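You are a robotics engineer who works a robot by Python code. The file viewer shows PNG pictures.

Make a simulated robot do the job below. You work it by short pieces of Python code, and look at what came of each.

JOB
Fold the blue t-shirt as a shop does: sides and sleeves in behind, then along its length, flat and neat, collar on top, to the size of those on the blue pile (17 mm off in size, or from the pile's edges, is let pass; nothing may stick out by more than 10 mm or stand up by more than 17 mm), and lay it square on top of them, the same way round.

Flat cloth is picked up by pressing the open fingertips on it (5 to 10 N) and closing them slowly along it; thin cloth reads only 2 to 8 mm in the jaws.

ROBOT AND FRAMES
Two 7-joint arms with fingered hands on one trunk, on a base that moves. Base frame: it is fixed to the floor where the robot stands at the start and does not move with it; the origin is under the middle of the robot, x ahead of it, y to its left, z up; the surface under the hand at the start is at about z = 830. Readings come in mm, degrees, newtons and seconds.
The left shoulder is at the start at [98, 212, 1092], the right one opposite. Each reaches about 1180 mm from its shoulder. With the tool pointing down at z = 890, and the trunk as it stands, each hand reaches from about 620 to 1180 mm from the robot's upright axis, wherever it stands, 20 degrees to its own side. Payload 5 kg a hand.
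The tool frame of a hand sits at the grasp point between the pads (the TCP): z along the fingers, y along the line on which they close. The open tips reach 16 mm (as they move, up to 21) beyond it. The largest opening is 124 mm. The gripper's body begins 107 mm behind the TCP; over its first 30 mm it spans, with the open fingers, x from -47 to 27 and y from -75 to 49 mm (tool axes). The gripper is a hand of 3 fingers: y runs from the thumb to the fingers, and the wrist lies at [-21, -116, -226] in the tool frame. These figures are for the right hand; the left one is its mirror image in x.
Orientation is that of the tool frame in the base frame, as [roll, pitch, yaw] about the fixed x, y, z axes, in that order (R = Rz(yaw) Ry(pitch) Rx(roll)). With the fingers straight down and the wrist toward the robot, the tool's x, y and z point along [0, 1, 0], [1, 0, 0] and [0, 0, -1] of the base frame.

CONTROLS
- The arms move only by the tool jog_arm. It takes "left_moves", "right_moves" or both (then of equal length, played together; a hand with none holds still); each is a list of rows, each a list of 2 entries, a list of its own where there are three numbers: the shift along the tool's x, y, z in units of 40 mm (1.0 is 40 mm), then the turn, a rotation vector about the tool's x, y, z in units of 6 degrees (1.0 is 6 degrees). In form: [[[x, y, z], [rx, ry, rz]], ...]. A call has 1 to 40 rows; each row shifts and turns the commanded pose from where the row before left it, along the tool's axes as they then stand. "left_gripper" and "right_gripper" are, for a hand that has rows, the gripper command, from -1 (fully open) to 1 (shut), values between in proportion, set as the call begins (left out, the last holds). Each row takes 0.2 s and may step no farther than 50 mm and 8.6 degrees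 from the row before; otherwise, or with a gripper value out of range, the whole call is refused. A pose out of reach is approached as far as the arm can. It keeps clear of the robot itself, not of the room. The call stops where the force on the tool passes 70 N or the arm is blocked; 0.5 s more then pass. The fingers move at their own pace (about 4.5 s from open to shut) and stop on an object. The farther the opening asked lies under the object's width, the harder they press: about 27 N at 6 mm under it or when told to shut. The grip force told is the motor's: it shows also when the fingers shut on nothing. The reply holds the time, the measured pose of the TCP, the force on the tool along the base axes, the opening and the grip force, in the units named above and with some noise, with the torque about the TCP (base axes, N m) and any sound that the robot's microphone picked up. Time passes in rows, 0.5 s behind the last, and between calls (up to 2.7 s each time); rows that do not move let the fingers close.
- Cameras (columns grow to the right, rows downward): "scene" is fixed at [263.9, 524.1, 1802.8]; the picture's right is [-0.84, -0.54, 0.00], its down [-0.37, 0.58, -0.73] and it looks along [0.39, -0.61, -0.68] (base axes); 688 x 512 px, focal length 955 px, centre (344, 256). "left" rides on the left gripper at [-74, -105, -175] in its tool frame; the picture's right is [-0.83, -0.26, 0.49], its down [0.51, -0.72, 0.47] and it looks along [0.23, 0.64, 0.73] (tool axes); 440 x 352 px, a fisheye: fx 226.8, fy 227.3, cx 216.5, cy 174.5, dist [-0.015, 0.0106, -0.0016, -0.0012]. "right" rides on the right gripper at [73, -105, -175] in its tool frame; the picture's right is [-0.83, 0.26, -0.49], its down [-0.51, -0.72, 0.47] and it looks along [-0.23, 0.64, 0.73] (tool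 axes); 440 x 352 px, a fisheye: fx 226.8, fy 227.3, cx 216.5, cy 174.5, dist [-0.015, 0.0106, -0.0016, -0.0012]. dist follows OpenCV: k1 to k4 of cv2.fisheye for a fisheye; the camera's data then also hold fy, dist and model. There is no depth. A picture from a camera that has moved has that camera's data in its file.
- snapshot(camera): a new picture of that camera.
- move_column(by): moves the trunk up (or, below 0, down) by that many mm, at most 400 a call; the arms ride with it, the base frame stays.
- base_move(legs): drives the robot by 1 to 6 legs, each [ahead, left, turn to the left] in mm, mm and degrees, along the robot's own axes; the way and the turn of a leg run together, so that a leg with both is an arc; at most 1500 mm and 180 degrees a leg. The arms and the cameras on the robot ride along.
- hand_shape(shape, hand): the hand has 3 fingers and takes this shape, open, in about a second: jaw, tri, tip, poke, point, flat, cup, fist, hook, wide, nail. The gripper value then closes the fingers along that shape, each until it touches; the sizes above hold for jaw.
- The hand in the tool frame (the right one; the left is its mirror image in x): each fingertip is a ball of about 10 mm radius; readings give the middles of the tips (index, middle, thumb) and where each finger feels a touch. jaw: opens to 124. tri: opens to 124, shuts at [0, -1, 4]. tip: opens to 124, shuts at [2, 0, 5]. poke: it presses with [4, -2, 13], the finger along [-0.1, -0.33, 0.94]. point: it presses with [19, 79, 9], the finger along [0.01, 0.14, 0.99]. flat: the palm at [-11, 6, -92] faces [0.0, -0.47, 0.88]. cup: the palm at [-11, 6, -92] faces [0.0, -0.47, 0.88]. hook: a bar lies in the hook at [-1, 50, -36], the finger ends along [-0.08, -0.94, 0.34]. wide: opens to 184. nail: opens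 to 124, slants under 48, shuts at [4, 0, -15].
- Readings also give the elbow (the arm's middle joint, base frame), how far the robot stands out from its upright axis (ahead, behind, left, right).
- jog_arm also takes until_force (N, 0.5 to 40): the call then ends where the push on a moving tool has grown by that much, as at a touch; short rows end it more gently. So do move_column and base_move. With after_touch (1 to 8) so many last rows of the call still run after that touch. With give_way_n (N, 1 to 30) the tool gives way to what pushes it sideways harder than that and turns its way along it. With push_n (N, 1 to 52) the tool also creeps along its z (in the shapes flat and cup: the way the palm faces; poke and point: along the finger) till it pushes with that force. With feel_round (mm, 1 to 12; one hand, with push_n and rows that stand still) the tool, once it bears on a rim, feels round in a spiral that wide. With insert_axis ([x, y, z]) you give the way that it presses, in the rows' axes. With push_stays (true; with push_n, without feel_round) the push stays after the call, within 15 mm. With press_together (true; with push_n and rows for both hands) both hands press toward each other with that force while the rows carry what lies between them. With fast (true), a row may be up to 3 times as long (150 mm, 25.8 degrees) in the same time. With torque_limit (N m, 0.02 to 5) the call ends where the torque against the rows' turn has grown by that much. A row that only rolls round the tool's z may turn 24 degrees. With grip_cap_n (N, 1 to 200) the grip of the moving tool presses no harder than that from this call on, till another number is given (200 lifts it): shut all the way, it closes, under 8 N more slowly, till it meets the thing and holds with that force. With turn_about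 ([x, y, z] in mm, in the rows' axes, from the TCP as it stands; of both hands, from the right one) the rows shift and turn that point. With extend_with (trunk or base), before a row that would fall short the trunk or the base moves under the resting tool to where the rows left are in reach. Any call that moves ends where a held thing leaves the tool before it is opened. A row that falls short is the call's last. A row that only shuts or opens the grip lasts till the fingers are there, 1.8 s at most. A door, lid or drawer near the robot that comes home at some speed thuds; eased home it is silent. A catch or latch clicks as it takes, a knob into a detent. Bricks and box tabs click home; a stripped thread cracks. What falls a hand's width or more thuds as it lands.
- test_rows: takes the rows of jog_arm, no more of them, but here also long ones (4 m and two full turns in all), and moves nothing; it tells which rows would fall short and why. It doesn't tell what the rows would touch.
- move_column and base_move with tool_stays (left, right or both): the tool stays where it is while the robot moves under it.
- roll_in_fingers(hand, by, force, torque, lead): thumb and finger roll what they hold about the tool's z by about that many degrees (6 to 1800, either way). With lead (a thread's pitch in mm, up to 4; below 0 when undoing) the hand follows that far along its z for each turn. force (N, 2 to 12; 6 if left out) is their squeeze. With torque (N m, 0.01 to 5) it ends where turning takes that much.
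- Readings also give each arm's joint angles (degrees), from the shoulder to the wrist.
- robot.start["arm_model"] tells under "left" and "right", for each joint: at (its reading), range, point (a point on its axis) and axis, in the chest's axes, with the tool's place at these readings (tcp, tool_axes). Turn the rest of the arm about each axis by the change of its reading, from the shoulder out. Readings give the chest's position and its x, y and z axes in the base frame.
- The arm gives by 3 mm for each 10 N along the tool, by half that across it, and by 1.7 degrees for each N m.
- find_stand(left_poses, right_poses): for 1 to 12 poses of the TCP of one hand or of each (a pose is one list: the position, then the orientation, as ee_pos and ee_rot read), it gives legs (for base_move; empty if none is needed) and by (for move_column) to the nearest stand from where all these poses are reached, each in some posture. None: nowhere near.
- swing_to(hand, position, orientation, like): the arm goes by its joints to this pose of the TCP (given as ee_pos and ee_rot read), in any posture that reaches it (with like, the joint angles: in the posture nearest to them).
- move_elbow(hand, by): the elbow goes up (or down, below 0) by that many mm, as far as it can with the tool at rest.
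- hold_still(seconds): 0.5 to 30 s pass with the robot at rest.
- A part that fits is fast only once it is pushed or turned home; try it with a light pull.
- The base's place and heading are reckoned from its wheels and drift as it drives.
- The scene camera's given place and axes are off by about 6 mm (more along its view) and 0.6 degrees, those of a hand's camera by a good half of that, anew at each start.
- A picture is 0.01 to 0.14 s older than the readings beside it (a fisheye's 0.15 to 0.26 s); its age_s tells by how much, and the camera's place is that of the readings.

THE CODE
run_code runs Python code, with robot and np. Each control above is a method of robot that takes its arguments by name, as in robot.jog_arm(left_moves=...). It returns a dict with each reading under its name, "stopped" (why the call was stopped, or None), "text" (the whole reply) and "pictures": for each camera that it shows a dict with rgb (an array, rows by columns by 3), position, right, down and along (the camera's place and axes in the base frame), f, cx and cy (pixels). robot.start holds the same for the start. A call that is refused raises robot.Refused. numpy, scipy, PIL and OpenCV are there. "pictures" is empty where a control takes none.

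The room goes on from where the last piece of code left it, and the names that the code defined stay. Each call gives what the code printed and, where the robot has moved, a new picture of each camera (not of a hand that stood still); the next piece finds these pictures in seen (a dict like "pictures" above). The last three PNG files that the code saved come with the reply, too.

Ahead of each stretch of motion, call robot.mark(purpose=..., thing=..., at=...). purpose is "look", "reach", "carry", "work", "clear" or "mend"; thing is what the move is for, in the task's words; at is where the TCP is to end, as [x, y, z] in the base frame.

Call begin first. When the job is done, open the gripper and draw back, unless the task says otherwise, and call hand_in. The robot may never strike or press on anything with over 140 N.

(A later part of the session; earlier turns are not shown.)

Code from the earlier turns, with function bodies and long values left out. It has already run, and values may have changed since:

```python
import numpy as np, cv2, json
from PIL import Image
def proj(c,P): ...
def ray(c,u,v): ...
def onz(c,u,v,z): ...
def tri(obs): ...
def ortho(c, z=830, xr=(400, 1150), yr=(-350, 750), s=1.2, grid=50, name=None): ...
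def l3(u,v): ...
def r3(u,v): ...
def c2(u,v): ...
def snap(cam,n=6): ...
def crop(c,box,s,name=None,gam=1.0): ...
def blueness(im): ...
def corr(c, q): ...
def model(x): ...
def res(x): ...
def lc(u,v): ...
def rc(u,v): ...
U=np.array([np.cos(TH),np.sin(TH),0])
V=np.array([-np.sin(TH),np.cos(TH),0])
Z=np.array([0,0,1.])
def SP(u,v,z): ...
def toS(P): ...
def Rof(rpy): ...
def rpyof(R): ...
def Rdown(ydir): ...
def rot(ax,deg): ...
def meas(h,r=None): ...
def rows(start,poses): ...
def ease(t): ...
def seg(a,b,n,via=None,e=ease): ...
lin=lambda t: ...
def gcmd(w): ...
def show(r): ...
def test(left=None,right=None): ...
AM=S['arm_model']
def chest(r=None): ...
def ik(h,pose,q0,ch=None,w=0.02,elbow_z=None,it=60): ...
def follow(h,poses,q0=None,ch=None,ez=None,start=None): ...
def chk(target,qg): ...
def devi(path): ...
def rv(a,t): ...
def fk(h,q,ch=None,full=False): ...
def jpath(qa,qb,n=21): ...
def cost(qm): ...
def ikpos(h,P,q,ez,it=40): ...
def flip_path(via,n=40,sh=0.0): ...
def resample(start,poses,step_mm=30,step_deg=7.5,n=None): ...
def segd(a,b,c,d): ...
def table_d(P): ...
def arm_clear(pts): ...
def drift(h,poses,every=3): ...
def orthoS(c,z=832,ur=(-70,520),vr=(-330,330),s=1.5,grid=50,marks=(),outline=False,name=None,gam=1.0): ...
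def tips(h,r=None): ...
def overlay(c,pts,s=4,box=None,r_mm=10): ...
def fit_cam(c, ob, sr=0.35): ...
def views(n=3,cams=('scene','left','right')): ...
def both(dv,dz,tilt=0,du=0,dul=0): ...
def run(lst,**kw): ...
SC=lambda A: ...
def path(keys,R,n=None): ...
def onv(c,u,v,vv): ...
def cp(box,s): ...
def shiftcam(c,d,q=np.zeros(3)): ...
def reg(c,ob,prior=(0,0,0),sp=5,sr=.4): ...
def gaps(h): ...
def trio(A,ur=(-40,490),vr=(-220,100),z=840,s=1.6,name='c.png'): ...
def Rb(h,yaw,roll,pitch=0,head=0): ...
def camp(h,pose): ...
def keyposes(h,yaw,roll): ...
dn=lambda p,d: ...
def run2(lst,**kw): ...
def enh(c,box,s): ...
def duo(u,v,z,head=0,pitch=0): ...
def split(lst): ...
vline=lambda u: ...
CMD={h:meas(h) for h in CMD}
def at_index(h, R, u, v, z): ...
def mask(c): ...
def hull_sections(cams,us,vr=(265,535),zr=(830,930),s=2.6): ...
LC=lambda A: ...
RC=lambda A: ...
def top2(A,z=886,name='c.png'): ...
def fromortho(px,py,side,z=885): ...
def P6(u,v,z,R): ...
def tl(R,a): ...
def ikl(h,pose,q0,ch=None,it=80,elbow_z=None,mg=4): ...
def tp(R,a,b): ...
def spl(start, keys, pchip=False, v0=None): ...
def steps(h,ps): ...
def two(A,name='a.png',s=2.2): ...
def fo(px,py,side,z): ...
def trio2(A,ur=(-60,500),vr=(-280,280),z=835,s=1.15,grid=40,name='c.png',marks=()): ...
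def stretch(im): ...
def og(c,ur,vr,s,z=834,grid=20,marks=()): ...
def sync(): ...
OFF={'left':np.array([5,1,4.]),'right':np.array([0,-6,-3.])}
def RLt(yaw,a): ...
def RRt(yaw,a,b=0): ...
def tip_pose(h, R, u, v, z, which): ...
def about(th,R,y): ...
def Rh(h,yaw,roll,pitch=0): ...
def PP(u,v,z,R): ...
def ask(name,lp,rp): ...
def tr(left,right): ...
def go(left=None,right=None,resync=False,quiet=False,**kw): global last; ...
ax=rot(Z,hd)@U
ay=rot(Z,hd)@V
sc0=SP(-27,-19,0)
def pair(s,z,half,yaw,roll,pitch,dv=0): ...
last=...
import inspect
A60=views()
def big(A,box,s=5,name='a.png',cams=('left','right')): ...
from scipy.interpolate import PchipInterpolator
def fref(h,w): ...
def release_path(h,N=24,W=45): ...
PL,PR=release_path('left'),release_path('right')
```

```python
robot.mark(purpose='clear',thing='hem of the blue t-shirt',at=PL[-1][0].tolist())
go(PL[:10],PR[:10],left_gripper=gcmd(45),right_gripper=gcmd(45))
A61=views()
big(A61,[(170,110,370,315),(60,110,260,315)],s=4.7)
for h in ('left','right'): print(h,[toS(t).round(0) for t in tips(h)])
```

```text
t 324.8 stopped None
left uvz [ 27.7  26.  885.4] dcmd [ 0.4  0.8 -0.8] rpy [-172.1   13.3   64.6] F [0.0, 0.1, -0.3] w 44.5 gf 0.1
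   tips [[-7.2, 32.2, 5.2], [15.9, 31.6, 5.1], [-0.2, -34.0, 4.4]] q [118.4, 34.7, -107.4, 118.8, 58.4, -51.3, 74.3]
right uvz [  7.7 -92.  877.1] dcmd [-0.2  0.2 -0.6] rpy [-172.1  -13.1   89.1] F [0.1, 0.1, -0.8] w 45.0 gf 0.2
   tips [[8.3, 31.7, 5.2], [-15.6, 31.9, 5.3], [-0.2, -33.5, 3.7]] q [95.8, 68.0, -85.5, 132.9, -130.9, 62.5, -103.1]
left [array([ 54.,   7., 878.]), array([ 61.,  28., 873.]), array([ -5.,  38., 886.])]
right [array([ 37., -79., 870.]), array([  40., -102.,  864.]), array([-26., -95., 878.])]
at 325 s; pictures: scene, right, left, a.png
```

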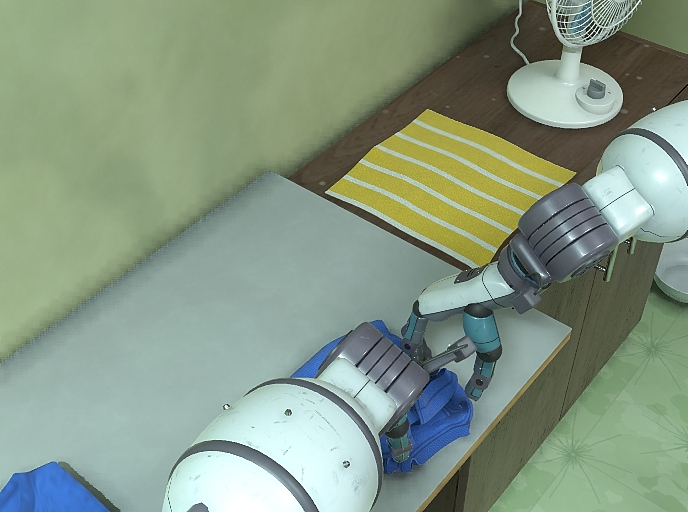

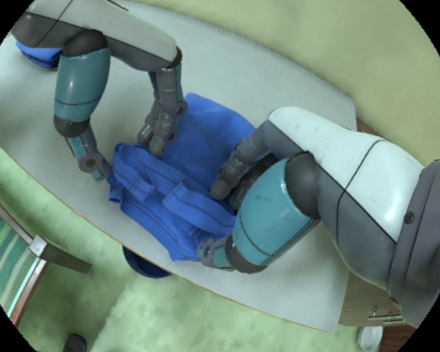

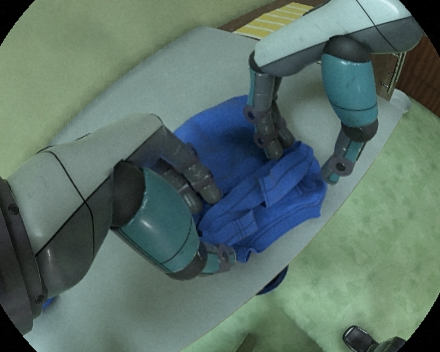

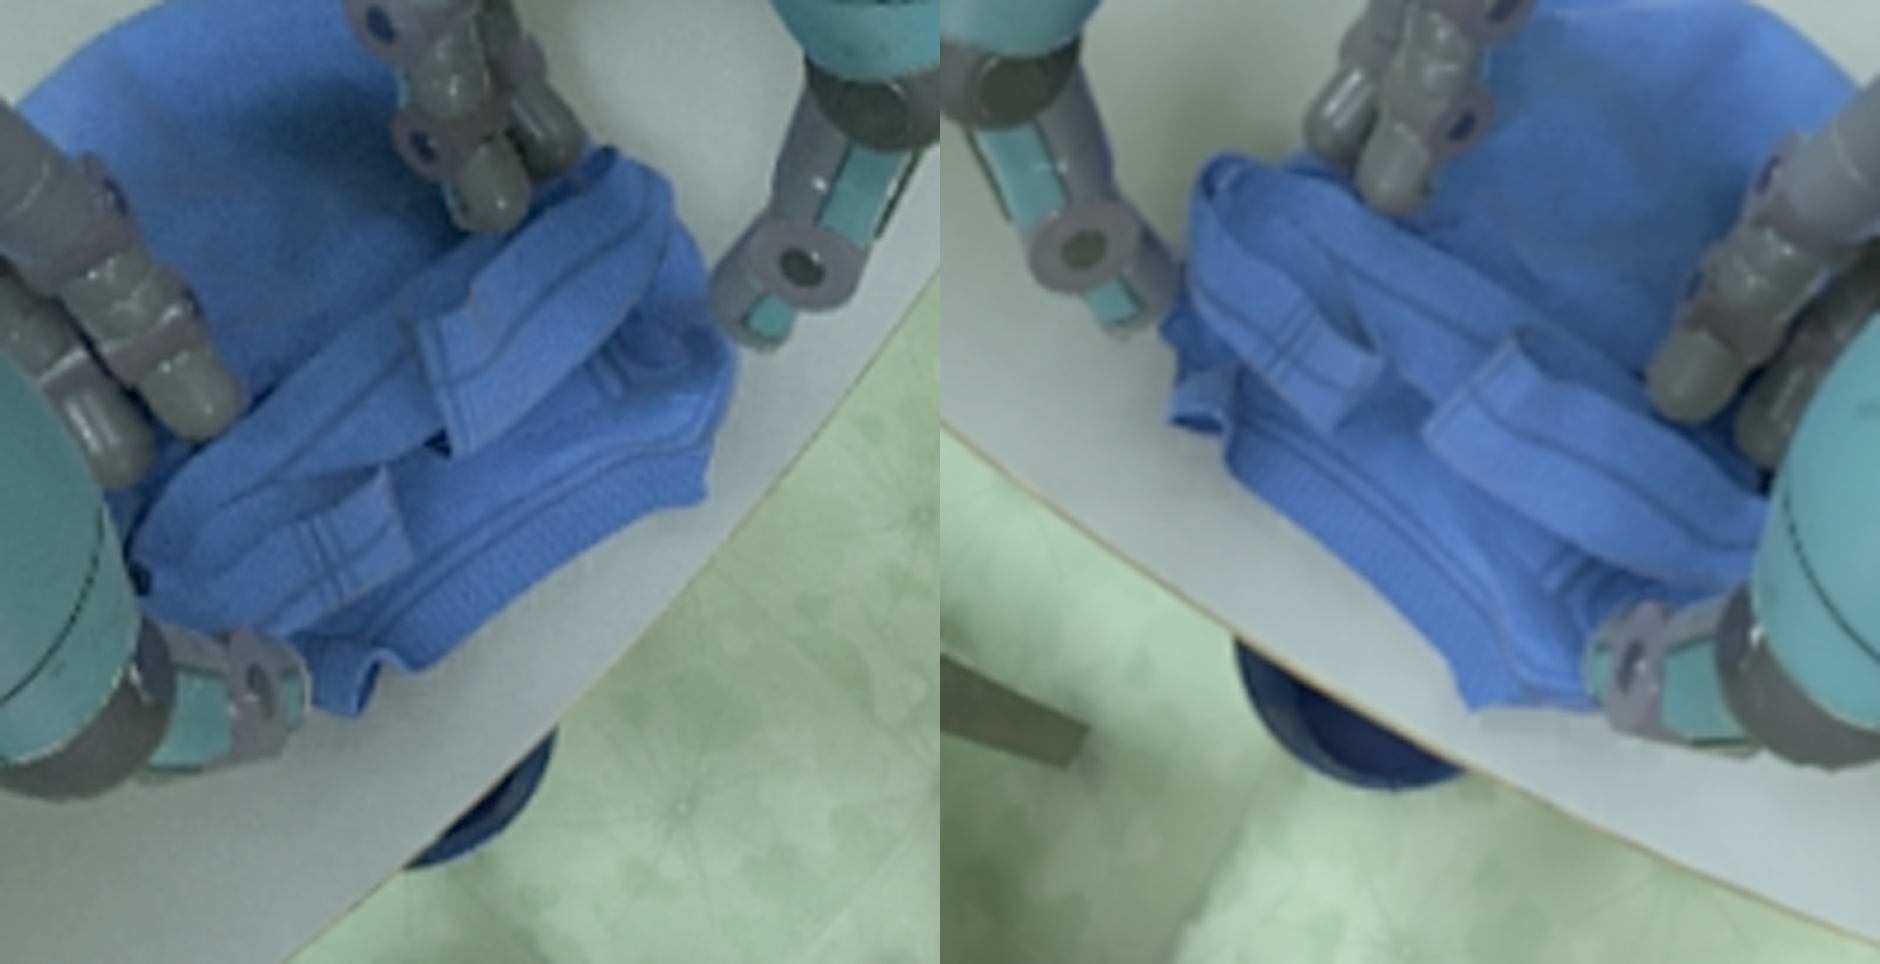

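```python
cl=shiftcam(A61['left'],(-5,-1,-4)); cr=shiftcam(A61['right'],(0,6,3))
L=cp((170,110),4.7); Rr=cp((60,110),4.7)
def T2(a,b,L=None,Rr=None,cl=None,cr=None,off=940):
    P,e=tri([(cl,*L(*a)),(cr,*Rr(b[0]-off,b[1]))]); return toS(P).round(0),e
for nm,a,b in [('R flap far corner',(415,322),(1512,338)),('R flap near corner',(452,455),(1425,440)),('L flap far',(385,468),(1380,355)),('L flap near',(415,560),(1335,432)),('peakR',(707,500),(1475,710)),('peakL',(358,714),(1172,420)),('collarL',(420,670),(1225,460))]:
    print(nm,T2(a,b,L,Rr,cl,cr))
trio2(A61,ur=(-80,230),vr=(-160,110),z=865,s=2.3,grid=20)
```

```text
R flap far corner (array([ 25., -36., 880.]), [0.8, 0.8])
R flap near corner (array([  7., -27., 850.]), [1.2, 1.2])
L flap far (array([ 11., -11., 867.]), [0.1, 0.1])
L flap near (array([ -0.,  -6., 839.]), [0.4, 0.4])
peakR (array([-40., -66., 832.]), [0.2, 0.2])
peakL (array([-20.,  28., 843.]), [0.2, 0.2])
collarL (array([-21.,  12., 844.]), [0.2, 0.2])
at 325 s; pictures: c.png
```

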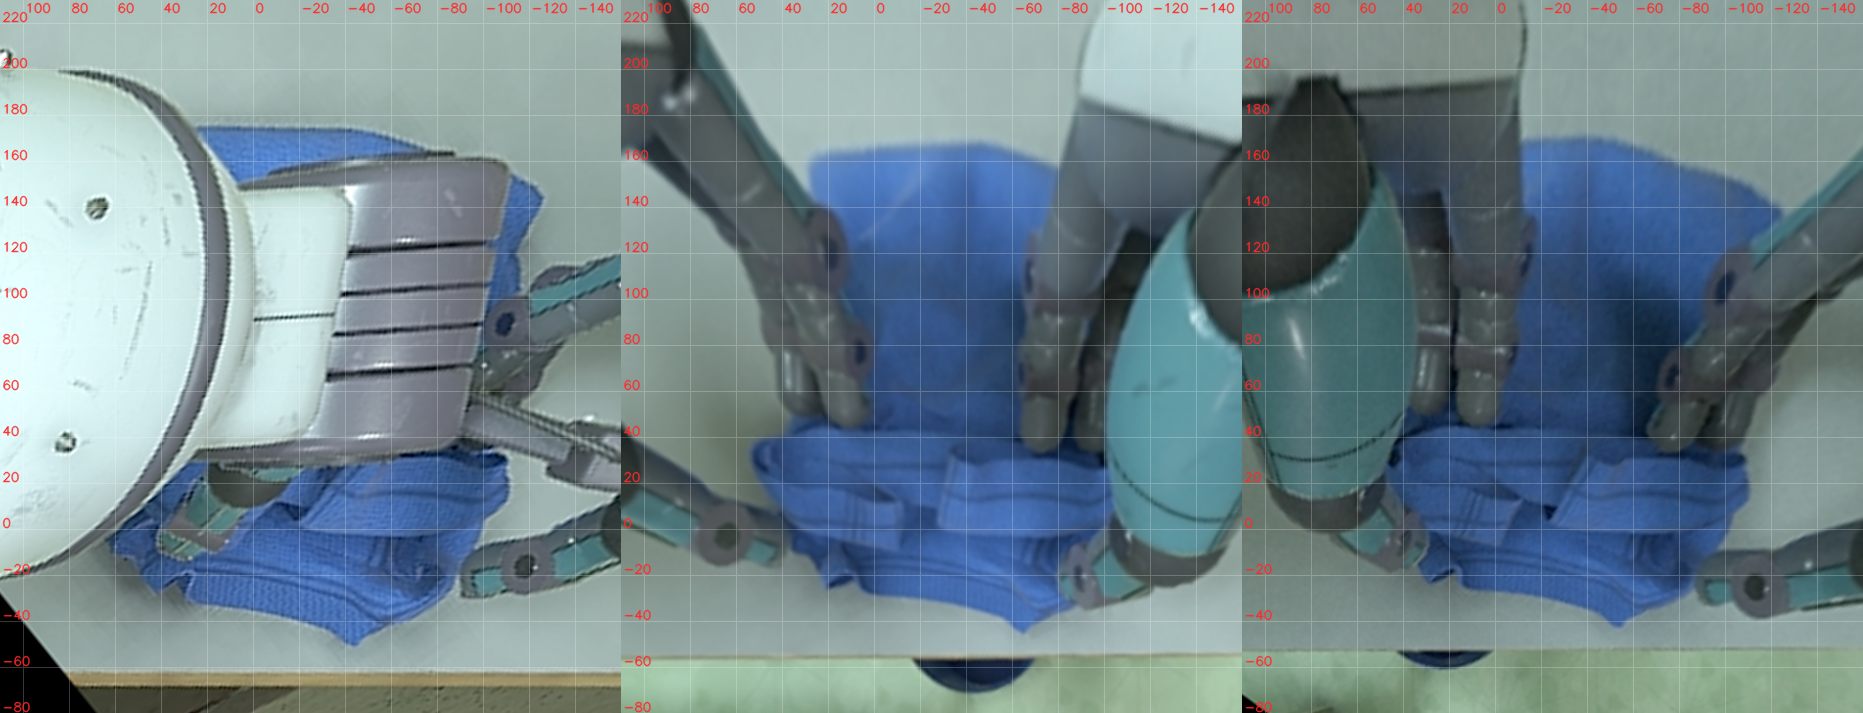

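```python
def sweep(h,keys,W=45,yaw=14,roll=11):
    p0,R0=CMD[h]; f0=p0+R0@fref(h,W)
    ks=[]
    for i,ds,dz,pt in keys:
        R=Rh(h,yaw,roll,pt); ks.append((i,(f0+ax*ds+Z*dz-R@fref(h,W),R)))
    return spl(CMD[h],ks,pchip=True)
K=[(3,-2,-9,-12),(6,-20,-7,-13),(9,-40,3,-13),(12,-58,14,-10),(17,-62,58,-4)]
PL,PR=sweep('left',K),sweep('right',K)
print(steps('left',PL),steps('right',PR)); drift('right',PR,4)
robot.mark(purpose='work',thing='hem of the blue t-shirt',at=PL[-1][0].tolist())
go(PL,PR)
A62=views()
two(A62)
trio2(A62,ur=(-80,230),vr=(-160,110),z=850,s=2.3,grid=20)
```

```text
(11.1, 1.7) (11.1, 1.7)
right 0 [  96.   68.  -86.  132. -129.   63. -104.] err 0 elbow [ 274. -641. 1161.] clear 276
right 4 [  96.   68.  -86.  132. -125.   63. -105.] err 0 elbow [ 275. -640. 1161.] clear 276
right 8 [  96.   69.  -85.  136. -126.   65. -103.] err 0 elbow [ 267. -644. 1165.] clear 289
right 12 [  96.   70.  -85.  141. -131.   67.  -99.] err 0 elbow [ 256. -649. 1169.] clear 308
right 16 [  98.   71.  -84.  145. -134.   70.  -97.] err 0 elbow [ 252. -653. 1179.] clear 340
t 328.6 stopped None
left uvz [-34.   34.  937.6] dcmd [ 0.8  0.6 -4.3] rpy [-175.5   12.2   63.9] F [0.1, -0.2, -0.4] w 44.5 gf 0.0
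   tips [[-8.2, 33.4, 4.7], [15.9, 31.6, 5.1], [-0.2, -34.0, 4.4]] q [122.1, 38.7, -106.1, 131.1, 54.0, -56.9, 82.0]
right uvz [-52.9 -84.7 920.9] dcmd [  1.2  -0.8 -12.5] rpy [-174.5  -12.3   90. ] F [-0.1, 0.1, -1.0] w 45.0 gf 0.0
   tips [[8.3, 31.7, 5.2], [-15.6, 31.9, 5.3], [-0.2, -33.5, 3.7]] q [96.1, 70.9, -82.9, 143.7, -133.0, 68.8, -97.9]
at 329 s; pictures: scene, right, left, a.png, c.png
```

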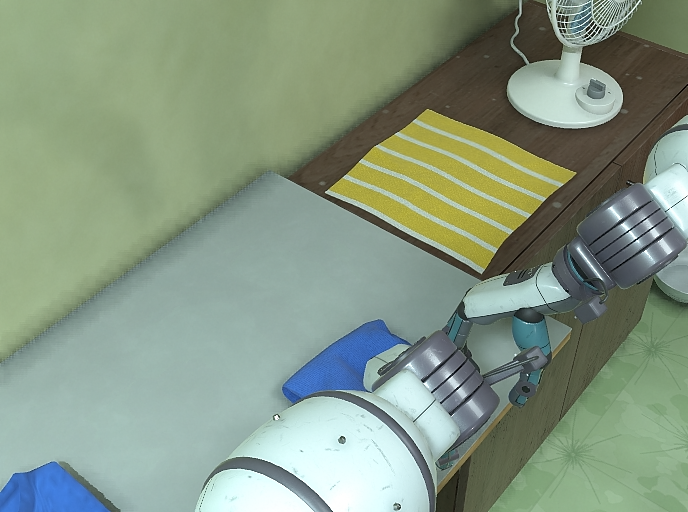

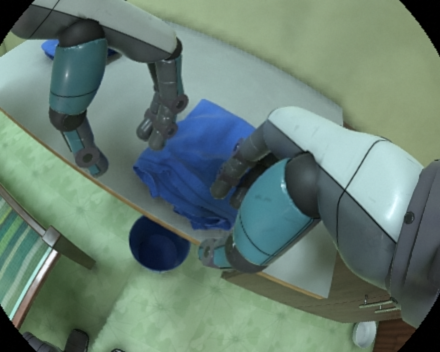

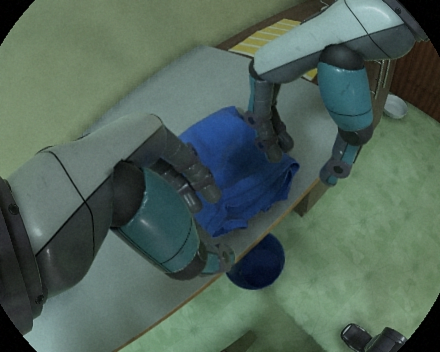

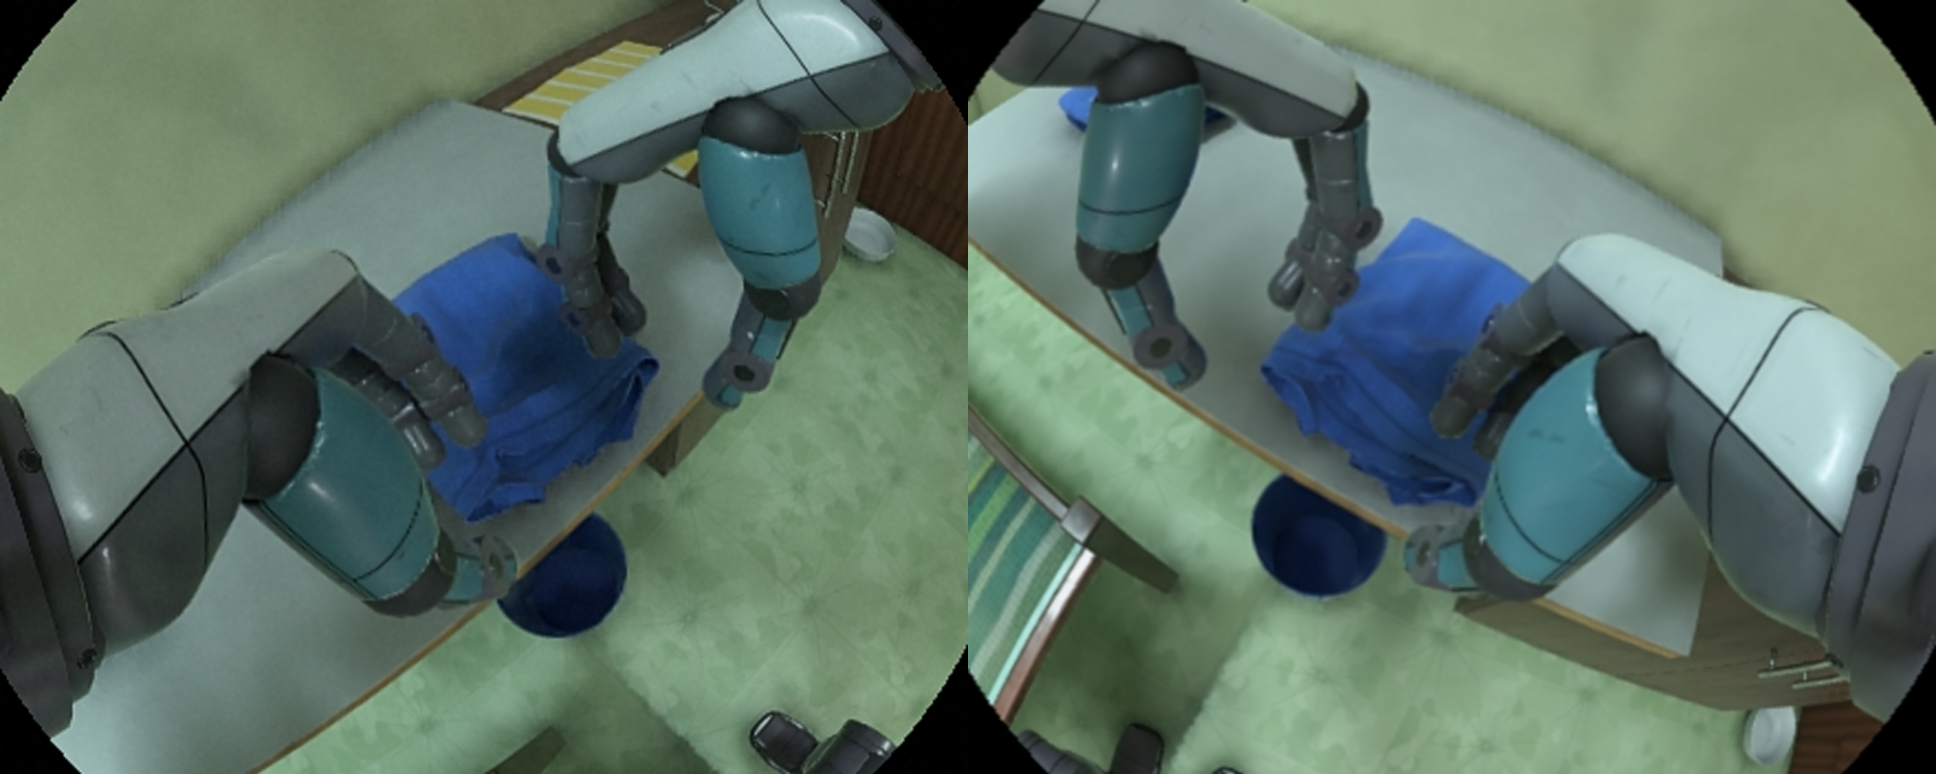

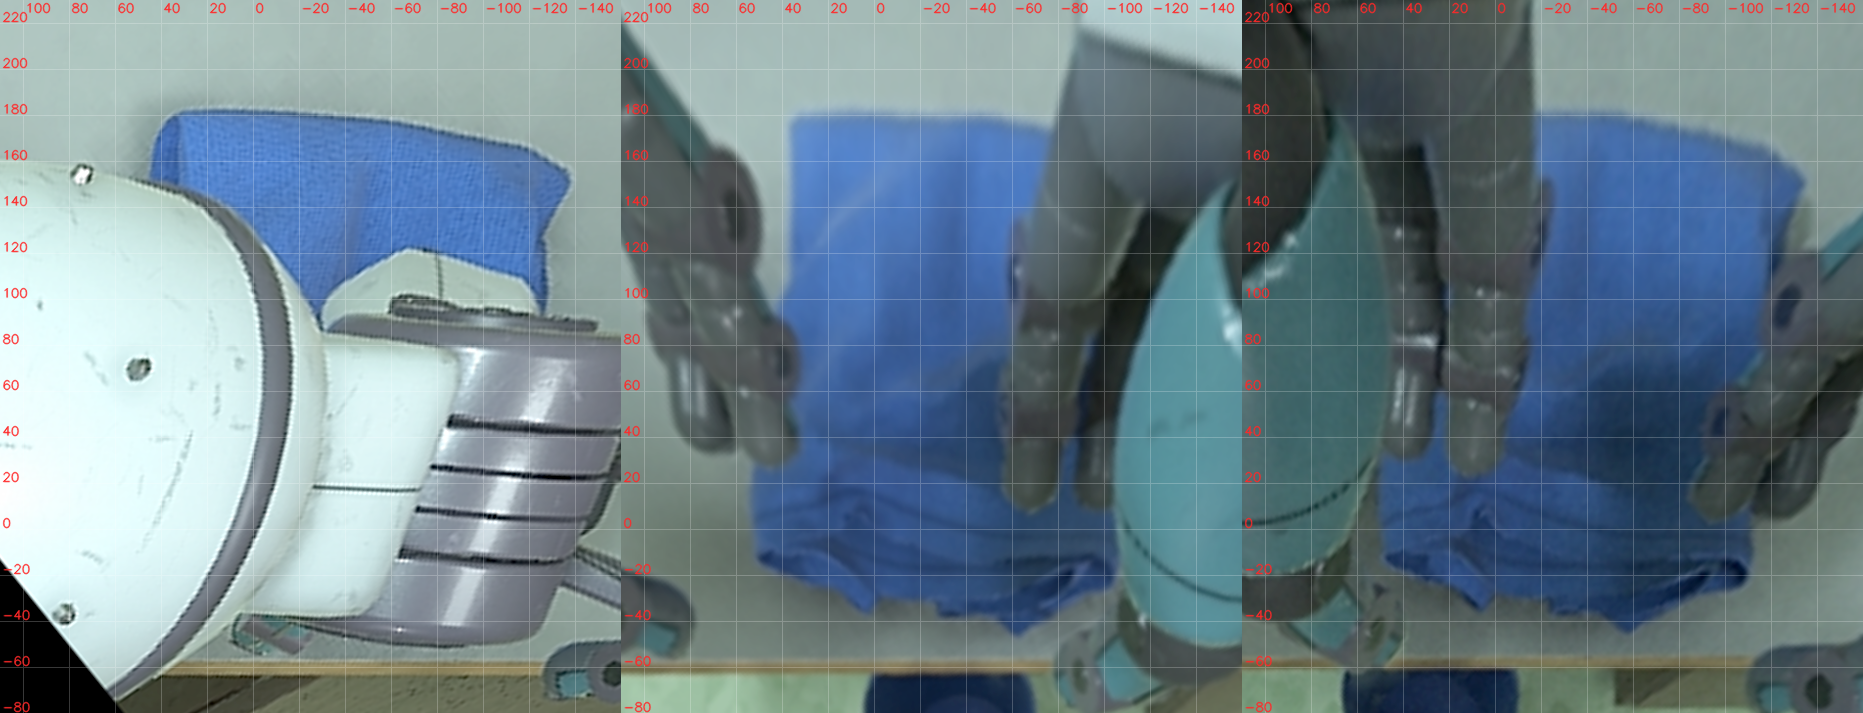

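```python
sync()
A62b=views(8,('left','right'))
def bigE(A,box,s=8,name='a.png',cams=('left','right')):
    Image.fromarray(np.vstack([enh(A[k],b,s) for k,b in zip(cams,box)])).save(name)
bigE(A62b,[(185,140,315,245),(122,135,252,240)],s=8)
cl=shiftcam(A62b['left'],(-5,-1,-4)); cr=shiftcam(A62b['right'],(0,6,3))
Image.fromarray(np.hstack([og(c,(-70,70),(-130,80),4.4,z=848) for c in (cr,cl)])).save('c.png')
```

```text
at 329 s; pictures: a.png, c.png
```

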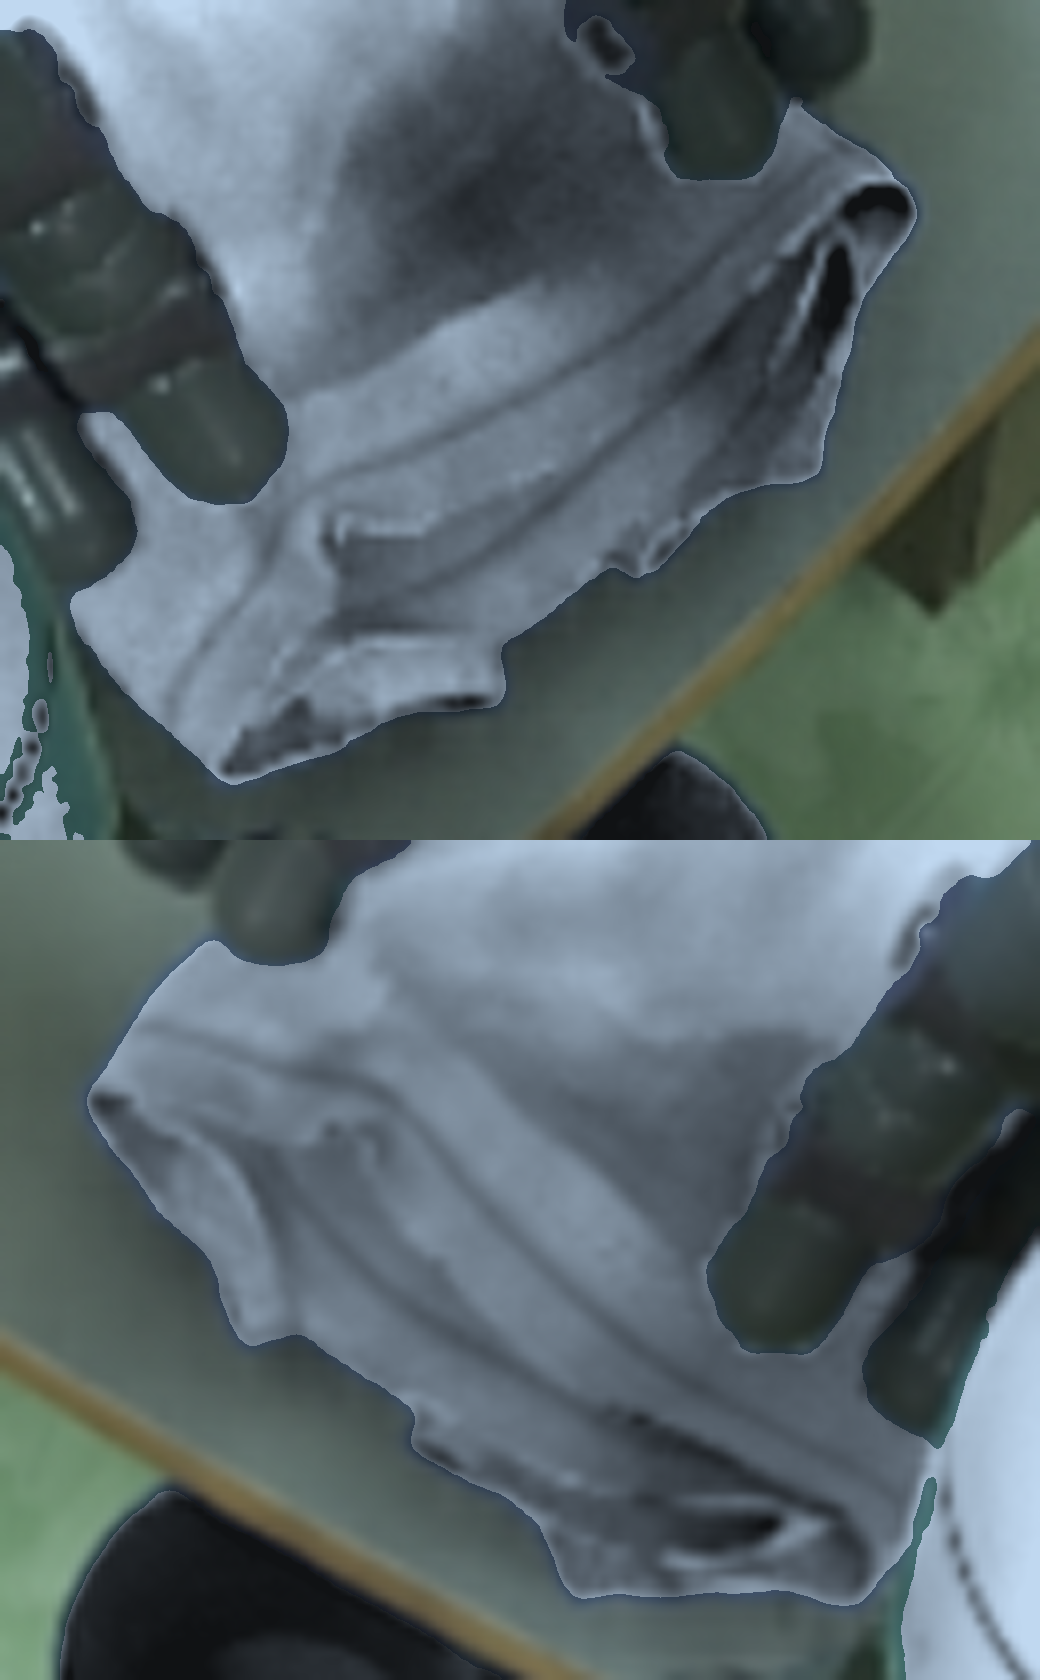

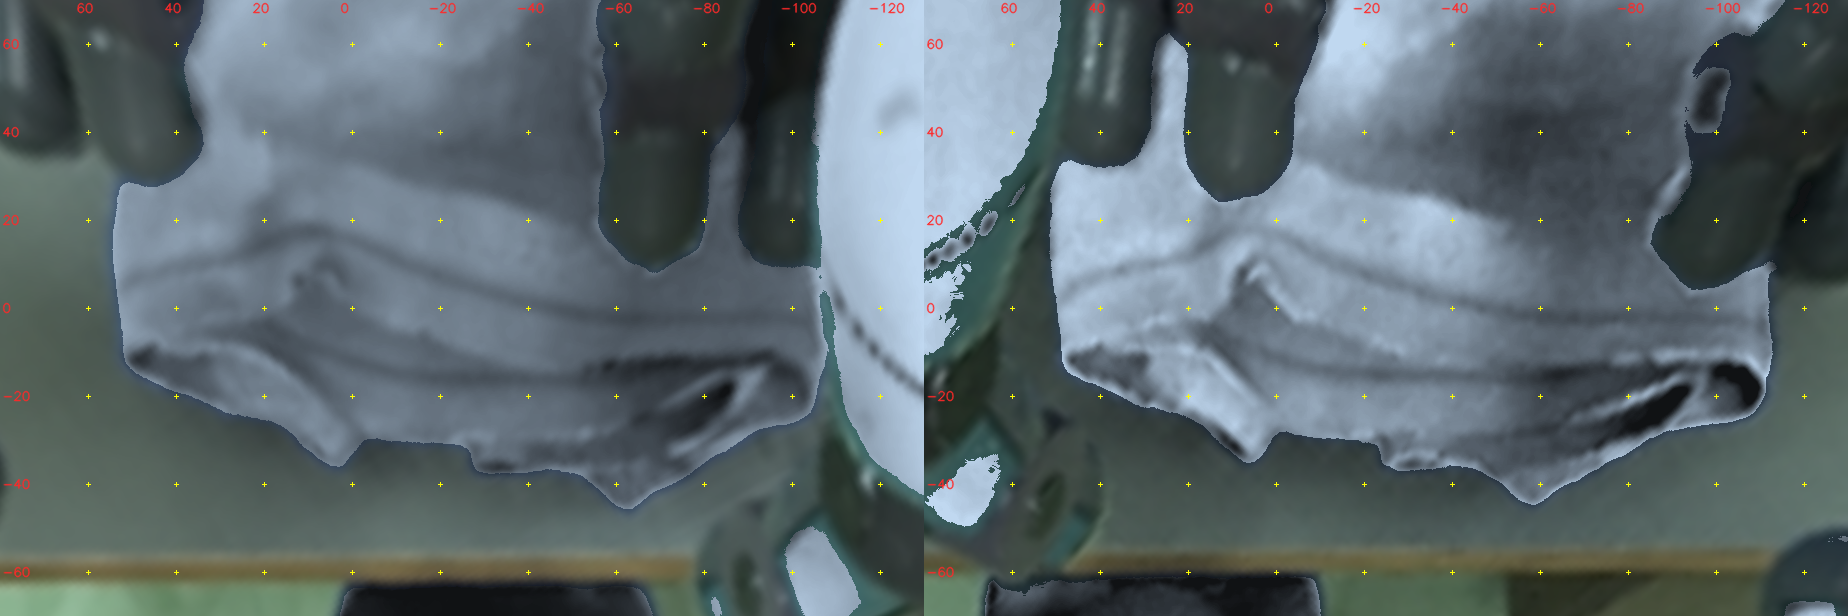

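```python
print(AM['right']['range']); print(AM['left']['range'])
CH=chest(); print(CH[0])
def clamp_pose(h,uf,vf,zf,w,pitch,roll=17,head=0,yaw=0):
    # true place of the mean of the two fingertips' middles -> told TCP pose
    R=Rb(h,yaw,roll,pitch,head)
    return (SP(uf,vf,zf)+OFF[h][0]*U+OFF[h][1]*V+OFF[h][2]*Z-R@np.array([4 if h=='left' else -4,10+w/2,5.]),R)
ql=np.array(last['left_joint angles']); qr=np.array([72,63,-115,133,-77,-88,124.])
for pitch in (50,60,70,80):
  for uf in (15,-57):
    for h,q0,v in (('left',ql,32),('right',qr,-82)):
        ps=clamp_pose(h,uf,v,848,70,pitch)
        q,e,pts=ikl(h,ps,q0,CH,it=200)
        print(pitch,uf,h,q.round(0),'err %.1f'%e,'elbow',pts[3].round(0),'wrist',pts[5].round(0))
for pitch in (60,70,80):
    ask(str(pitch),[list(p)+list(rpyof(R)) for p,R in [clamp_pose('left',u,32,848,70,pitch) for u in (15,-57)]],[list(p)+list(rpyof(R)) for p,R in [clamp_pose('right',u,-82,848,70,pitch) for u in (15,-57)]])
```

```text
[[-66.0, 170.0], [-23.0, 147.0], [-147.0, 147.0], [2.0, 144.0], [-164.0, 164.0], [-115.0, 115.0], [-172.0, 172.0]]
[[-66.0, 170.0], [-23.0, 147.0], [-147.0, 147.0], [2.0, 144.0], [-164.0, 164.0], [-115.0, 115.0], [-172.0, 172.0]]
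[  54.9   -0.1 1245.9]
50 15 left [  85.   36. -114.  126.  -49.  -84.  115.] err 0.0 elbow [ 407.  465. 1004.] wrist [335.  49. 867.]
50 15 right [  78.   63. -112.  132.  -60.  -78.  126.] err 0.0 elbow [ 252. -624. 1071.] wrist [ 302. -238.  860.]
50 -57 left [  82.   35. -119.  132.  -54.  -91.  112.] err 0.0 elbow [394. 463. 985.] wrist [264.  56. 867.]
50 -57 right [  72.   64. -115.  137.  -67.  -84.  123.] err 0.0 elbow [ 231. -628. 1057.] wrist [ 230. -231.  860.]
60 15 left [  81.   35. -114.  121.  -61.  -85.  117.] err 0.0 elbow [396. 458. 981.] wrist [337.  49. 820.]
60 15 right [  75.   60. -112.  126.  -71.  -84.  128.] err 0.0 elbow [ 260. -611. 1048.] wrist [ 304. -238.  813.]
60 -57 left [  79.   35. -119.  126.  -66.  -92.  114.] err 0.0 elbow [382. 458. 965.] wrist [265.  56. 820.]
60 -57 right [  70.   61. -116.  130.  -78.  -89.  125.] err 0.0 elbow [ 239. -614. 1035.] wrist [ 232. -231.  813.]
70 15 left [  78.   33. -114.  114.  -73.  -87.  120.] err 0.0 elbow [388. 447. 963.] wrist [346.  48. 775.]
70 15 right [  73.   57. -113.  119.  -81.  -89.  130.] err 0.0 elbow [ 269. -596. 1026.] wrist [ 313. -239.  768.]
70 -57 left [  76.   34. -119.  119.  -77.  -93.  115.] err 0.0 elbow [373. 451. 949.] wrist [275.  55. 775.]
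70 -57 right [  69.   58. -116.  124.  -87.  -94.  126.] err 0.0 elbow [ 247. -600. 1014.] wrist [ 241. -232.  768.]
80 15 left [  76.   31. -114.  107.  -83.  -90.  122.] err 0.0 elbow [384. 433. 946.] wrist [364.  47. 731.]
80 15 right [  72.   54. -112.  112.  -89.  -95.  131.] err 0.0 elbow [ 279. -578. 1006.] wrist [ 330. -241.  724.]
80 -57 left [  74.   32. -118.  112.  -87.  -95.  117.] err 0.0 elbow [367. 440. 935.] wrist [292.  54. 731.]
80 -57 right [  68.   55. -115.  117.  -94.  -99.  127.] err 0.0 elbow [ 256. -584.  995.] wrist [ 259. -234.  724.]
60 | legs: [] by: 0.0
70 | legs: [] by: 0.0
80 | legs: [] by: 0.0
at 329 s; pictures: scene
```

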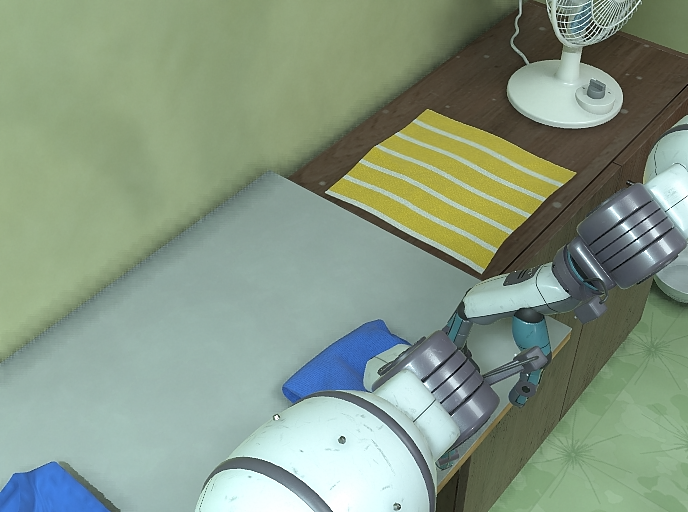

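```python
def side(c,pose,x=0,yr=(-110,110),zr=(-170,30),s=4):
    p,R=pose; H=int((zr[1]-zr[0])*s); W=int((yr[1]-yr[0])*s)
    zz=zr[0]+(np.arange(H)+.5)/s; yy=yr[1]-(np.arange(W)+.5)/s
    P=p+x*R[:,0]+zz[:,None,None]*R[:,2]+yy[None,:,None]*R[:,1]
    uv=proj(c,P).astype(np.float32); im=cv2.remap(np.ascontiguousarray(c['rgb'].astype(np.uint8)),uv[...,0],uv[...,1],cv2.INTER_CUBIC)
    im=(255*(im/255.)**.7).astype(np.uint8)
    for z in range(-160,30,20):
        cv2.putText(im,str(z),(2,int((z-zr[0])*s)+4),0,.45,(255,0,0),1,cv2.LINE_AA)
        for y in range(-100,110,20): cv2.drawMarker(im,(int((yr[1]-y)*s),int((z-zr[0])*s)),(255,255,0),cv2.MARKER_CROSS,6,1)
    for y in range(-100,110,20): cv2.putText(im,str(y),(int((yr[1]-y)*s)-10,12),0,.45,(255,0,0),1,cv2.LINE_AA)
    return im
pr=meas('right'); pr=(pr[0]+U*5+V*7+Z*7,pr[1])
p60=(SP(52.9,-91.3,872.8)+U*5+V*7+Z*7,Rof([169.4,-8.3,92.9]))
Image.fromarray(np.hstack([side(A62b['left'],pr),side(A60['left'],p60)])).save('a.png')
sc=SC(A62); crop(sc,(440,300,600,470),5,'b.png')
```

```text
at 329 s; pictures: a.png, b.png
```

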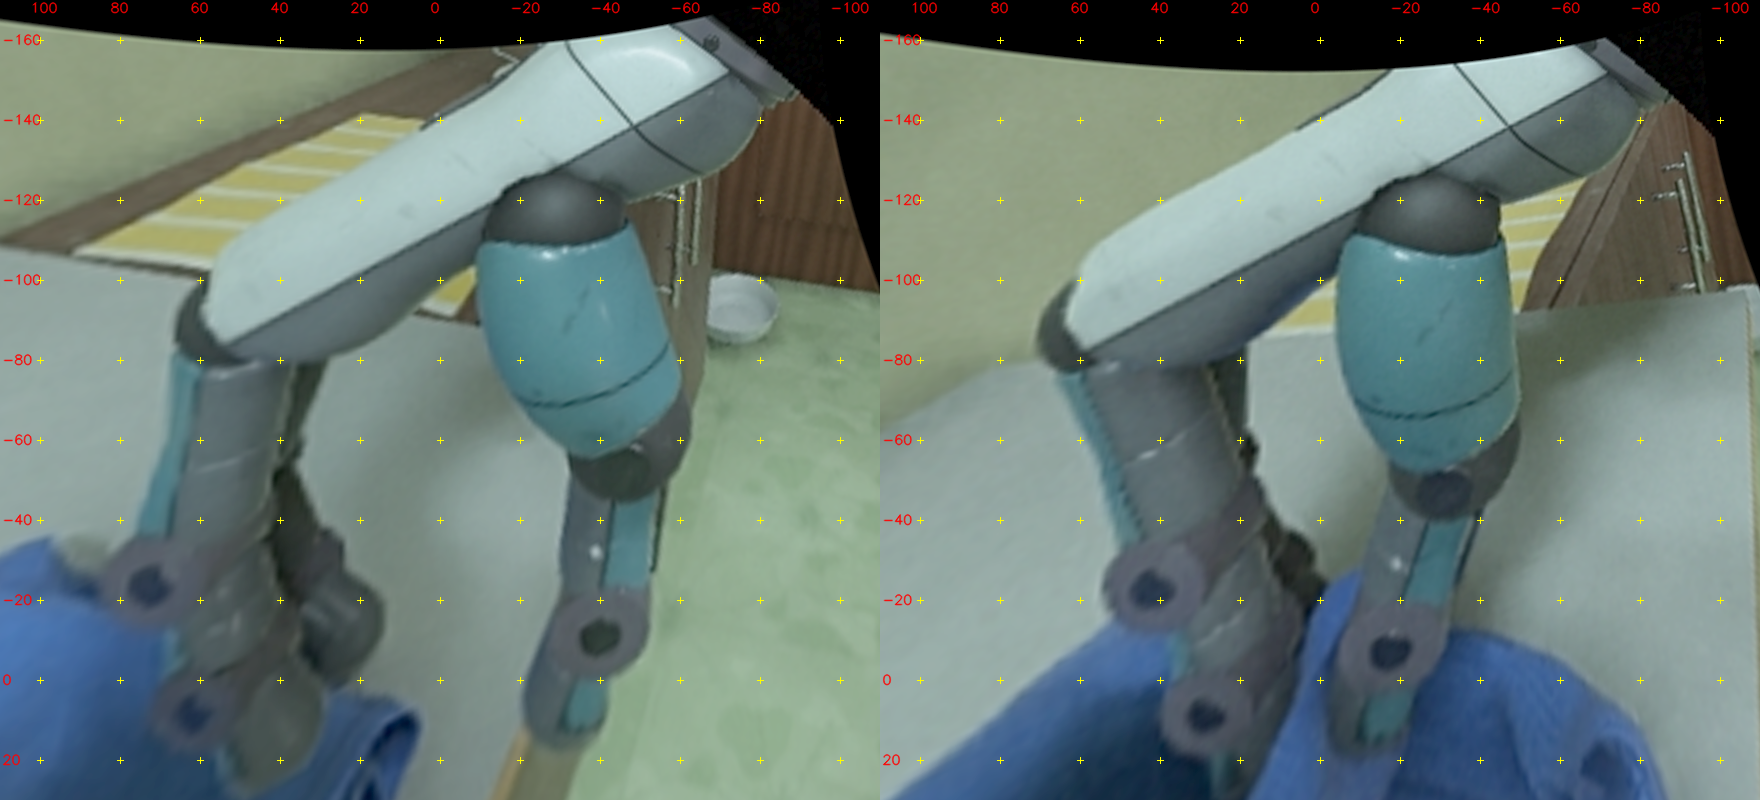

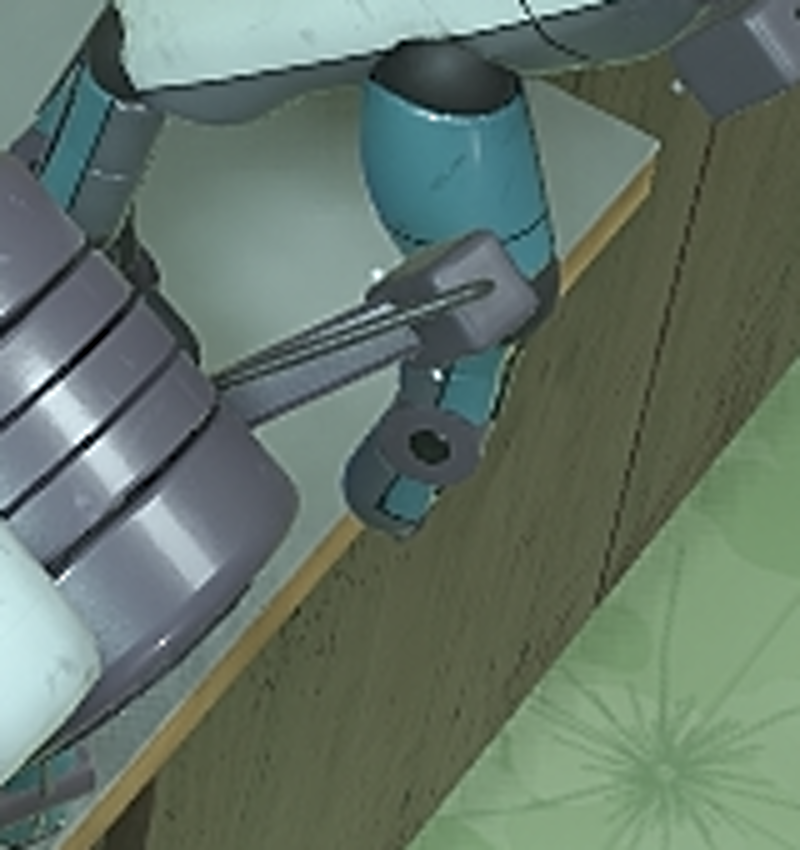

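```python
sc=SC(views(6,('scene',)))
cl=shiftcam(A62b['left'],(-5,-1,-4)); cr=shiftcam(A62b['right'],(0,6,3))
a=crop(sc,(400,330,640,512),4,gam=.6); b=crop(cl,(270,150,390,241),8,gam=.6); c=crop(cr,(200,230,400,340),4.8,gam=.6)
Image.fromarray(np.hstack([a,b[:a.shape[0]]])).save('a.png'); Image.fromarray(c).save('b.png')
print(toS(onz(cl,665/2.2,475/2.2,0)),toS(onz(cr,(1455-968)/2.2,610/2.2,0)))
```

```text
[  99.9 -321.3    0. ] [  97.6 -325.7    0. ]
at 329 s; pictures: a.png, b.png
```

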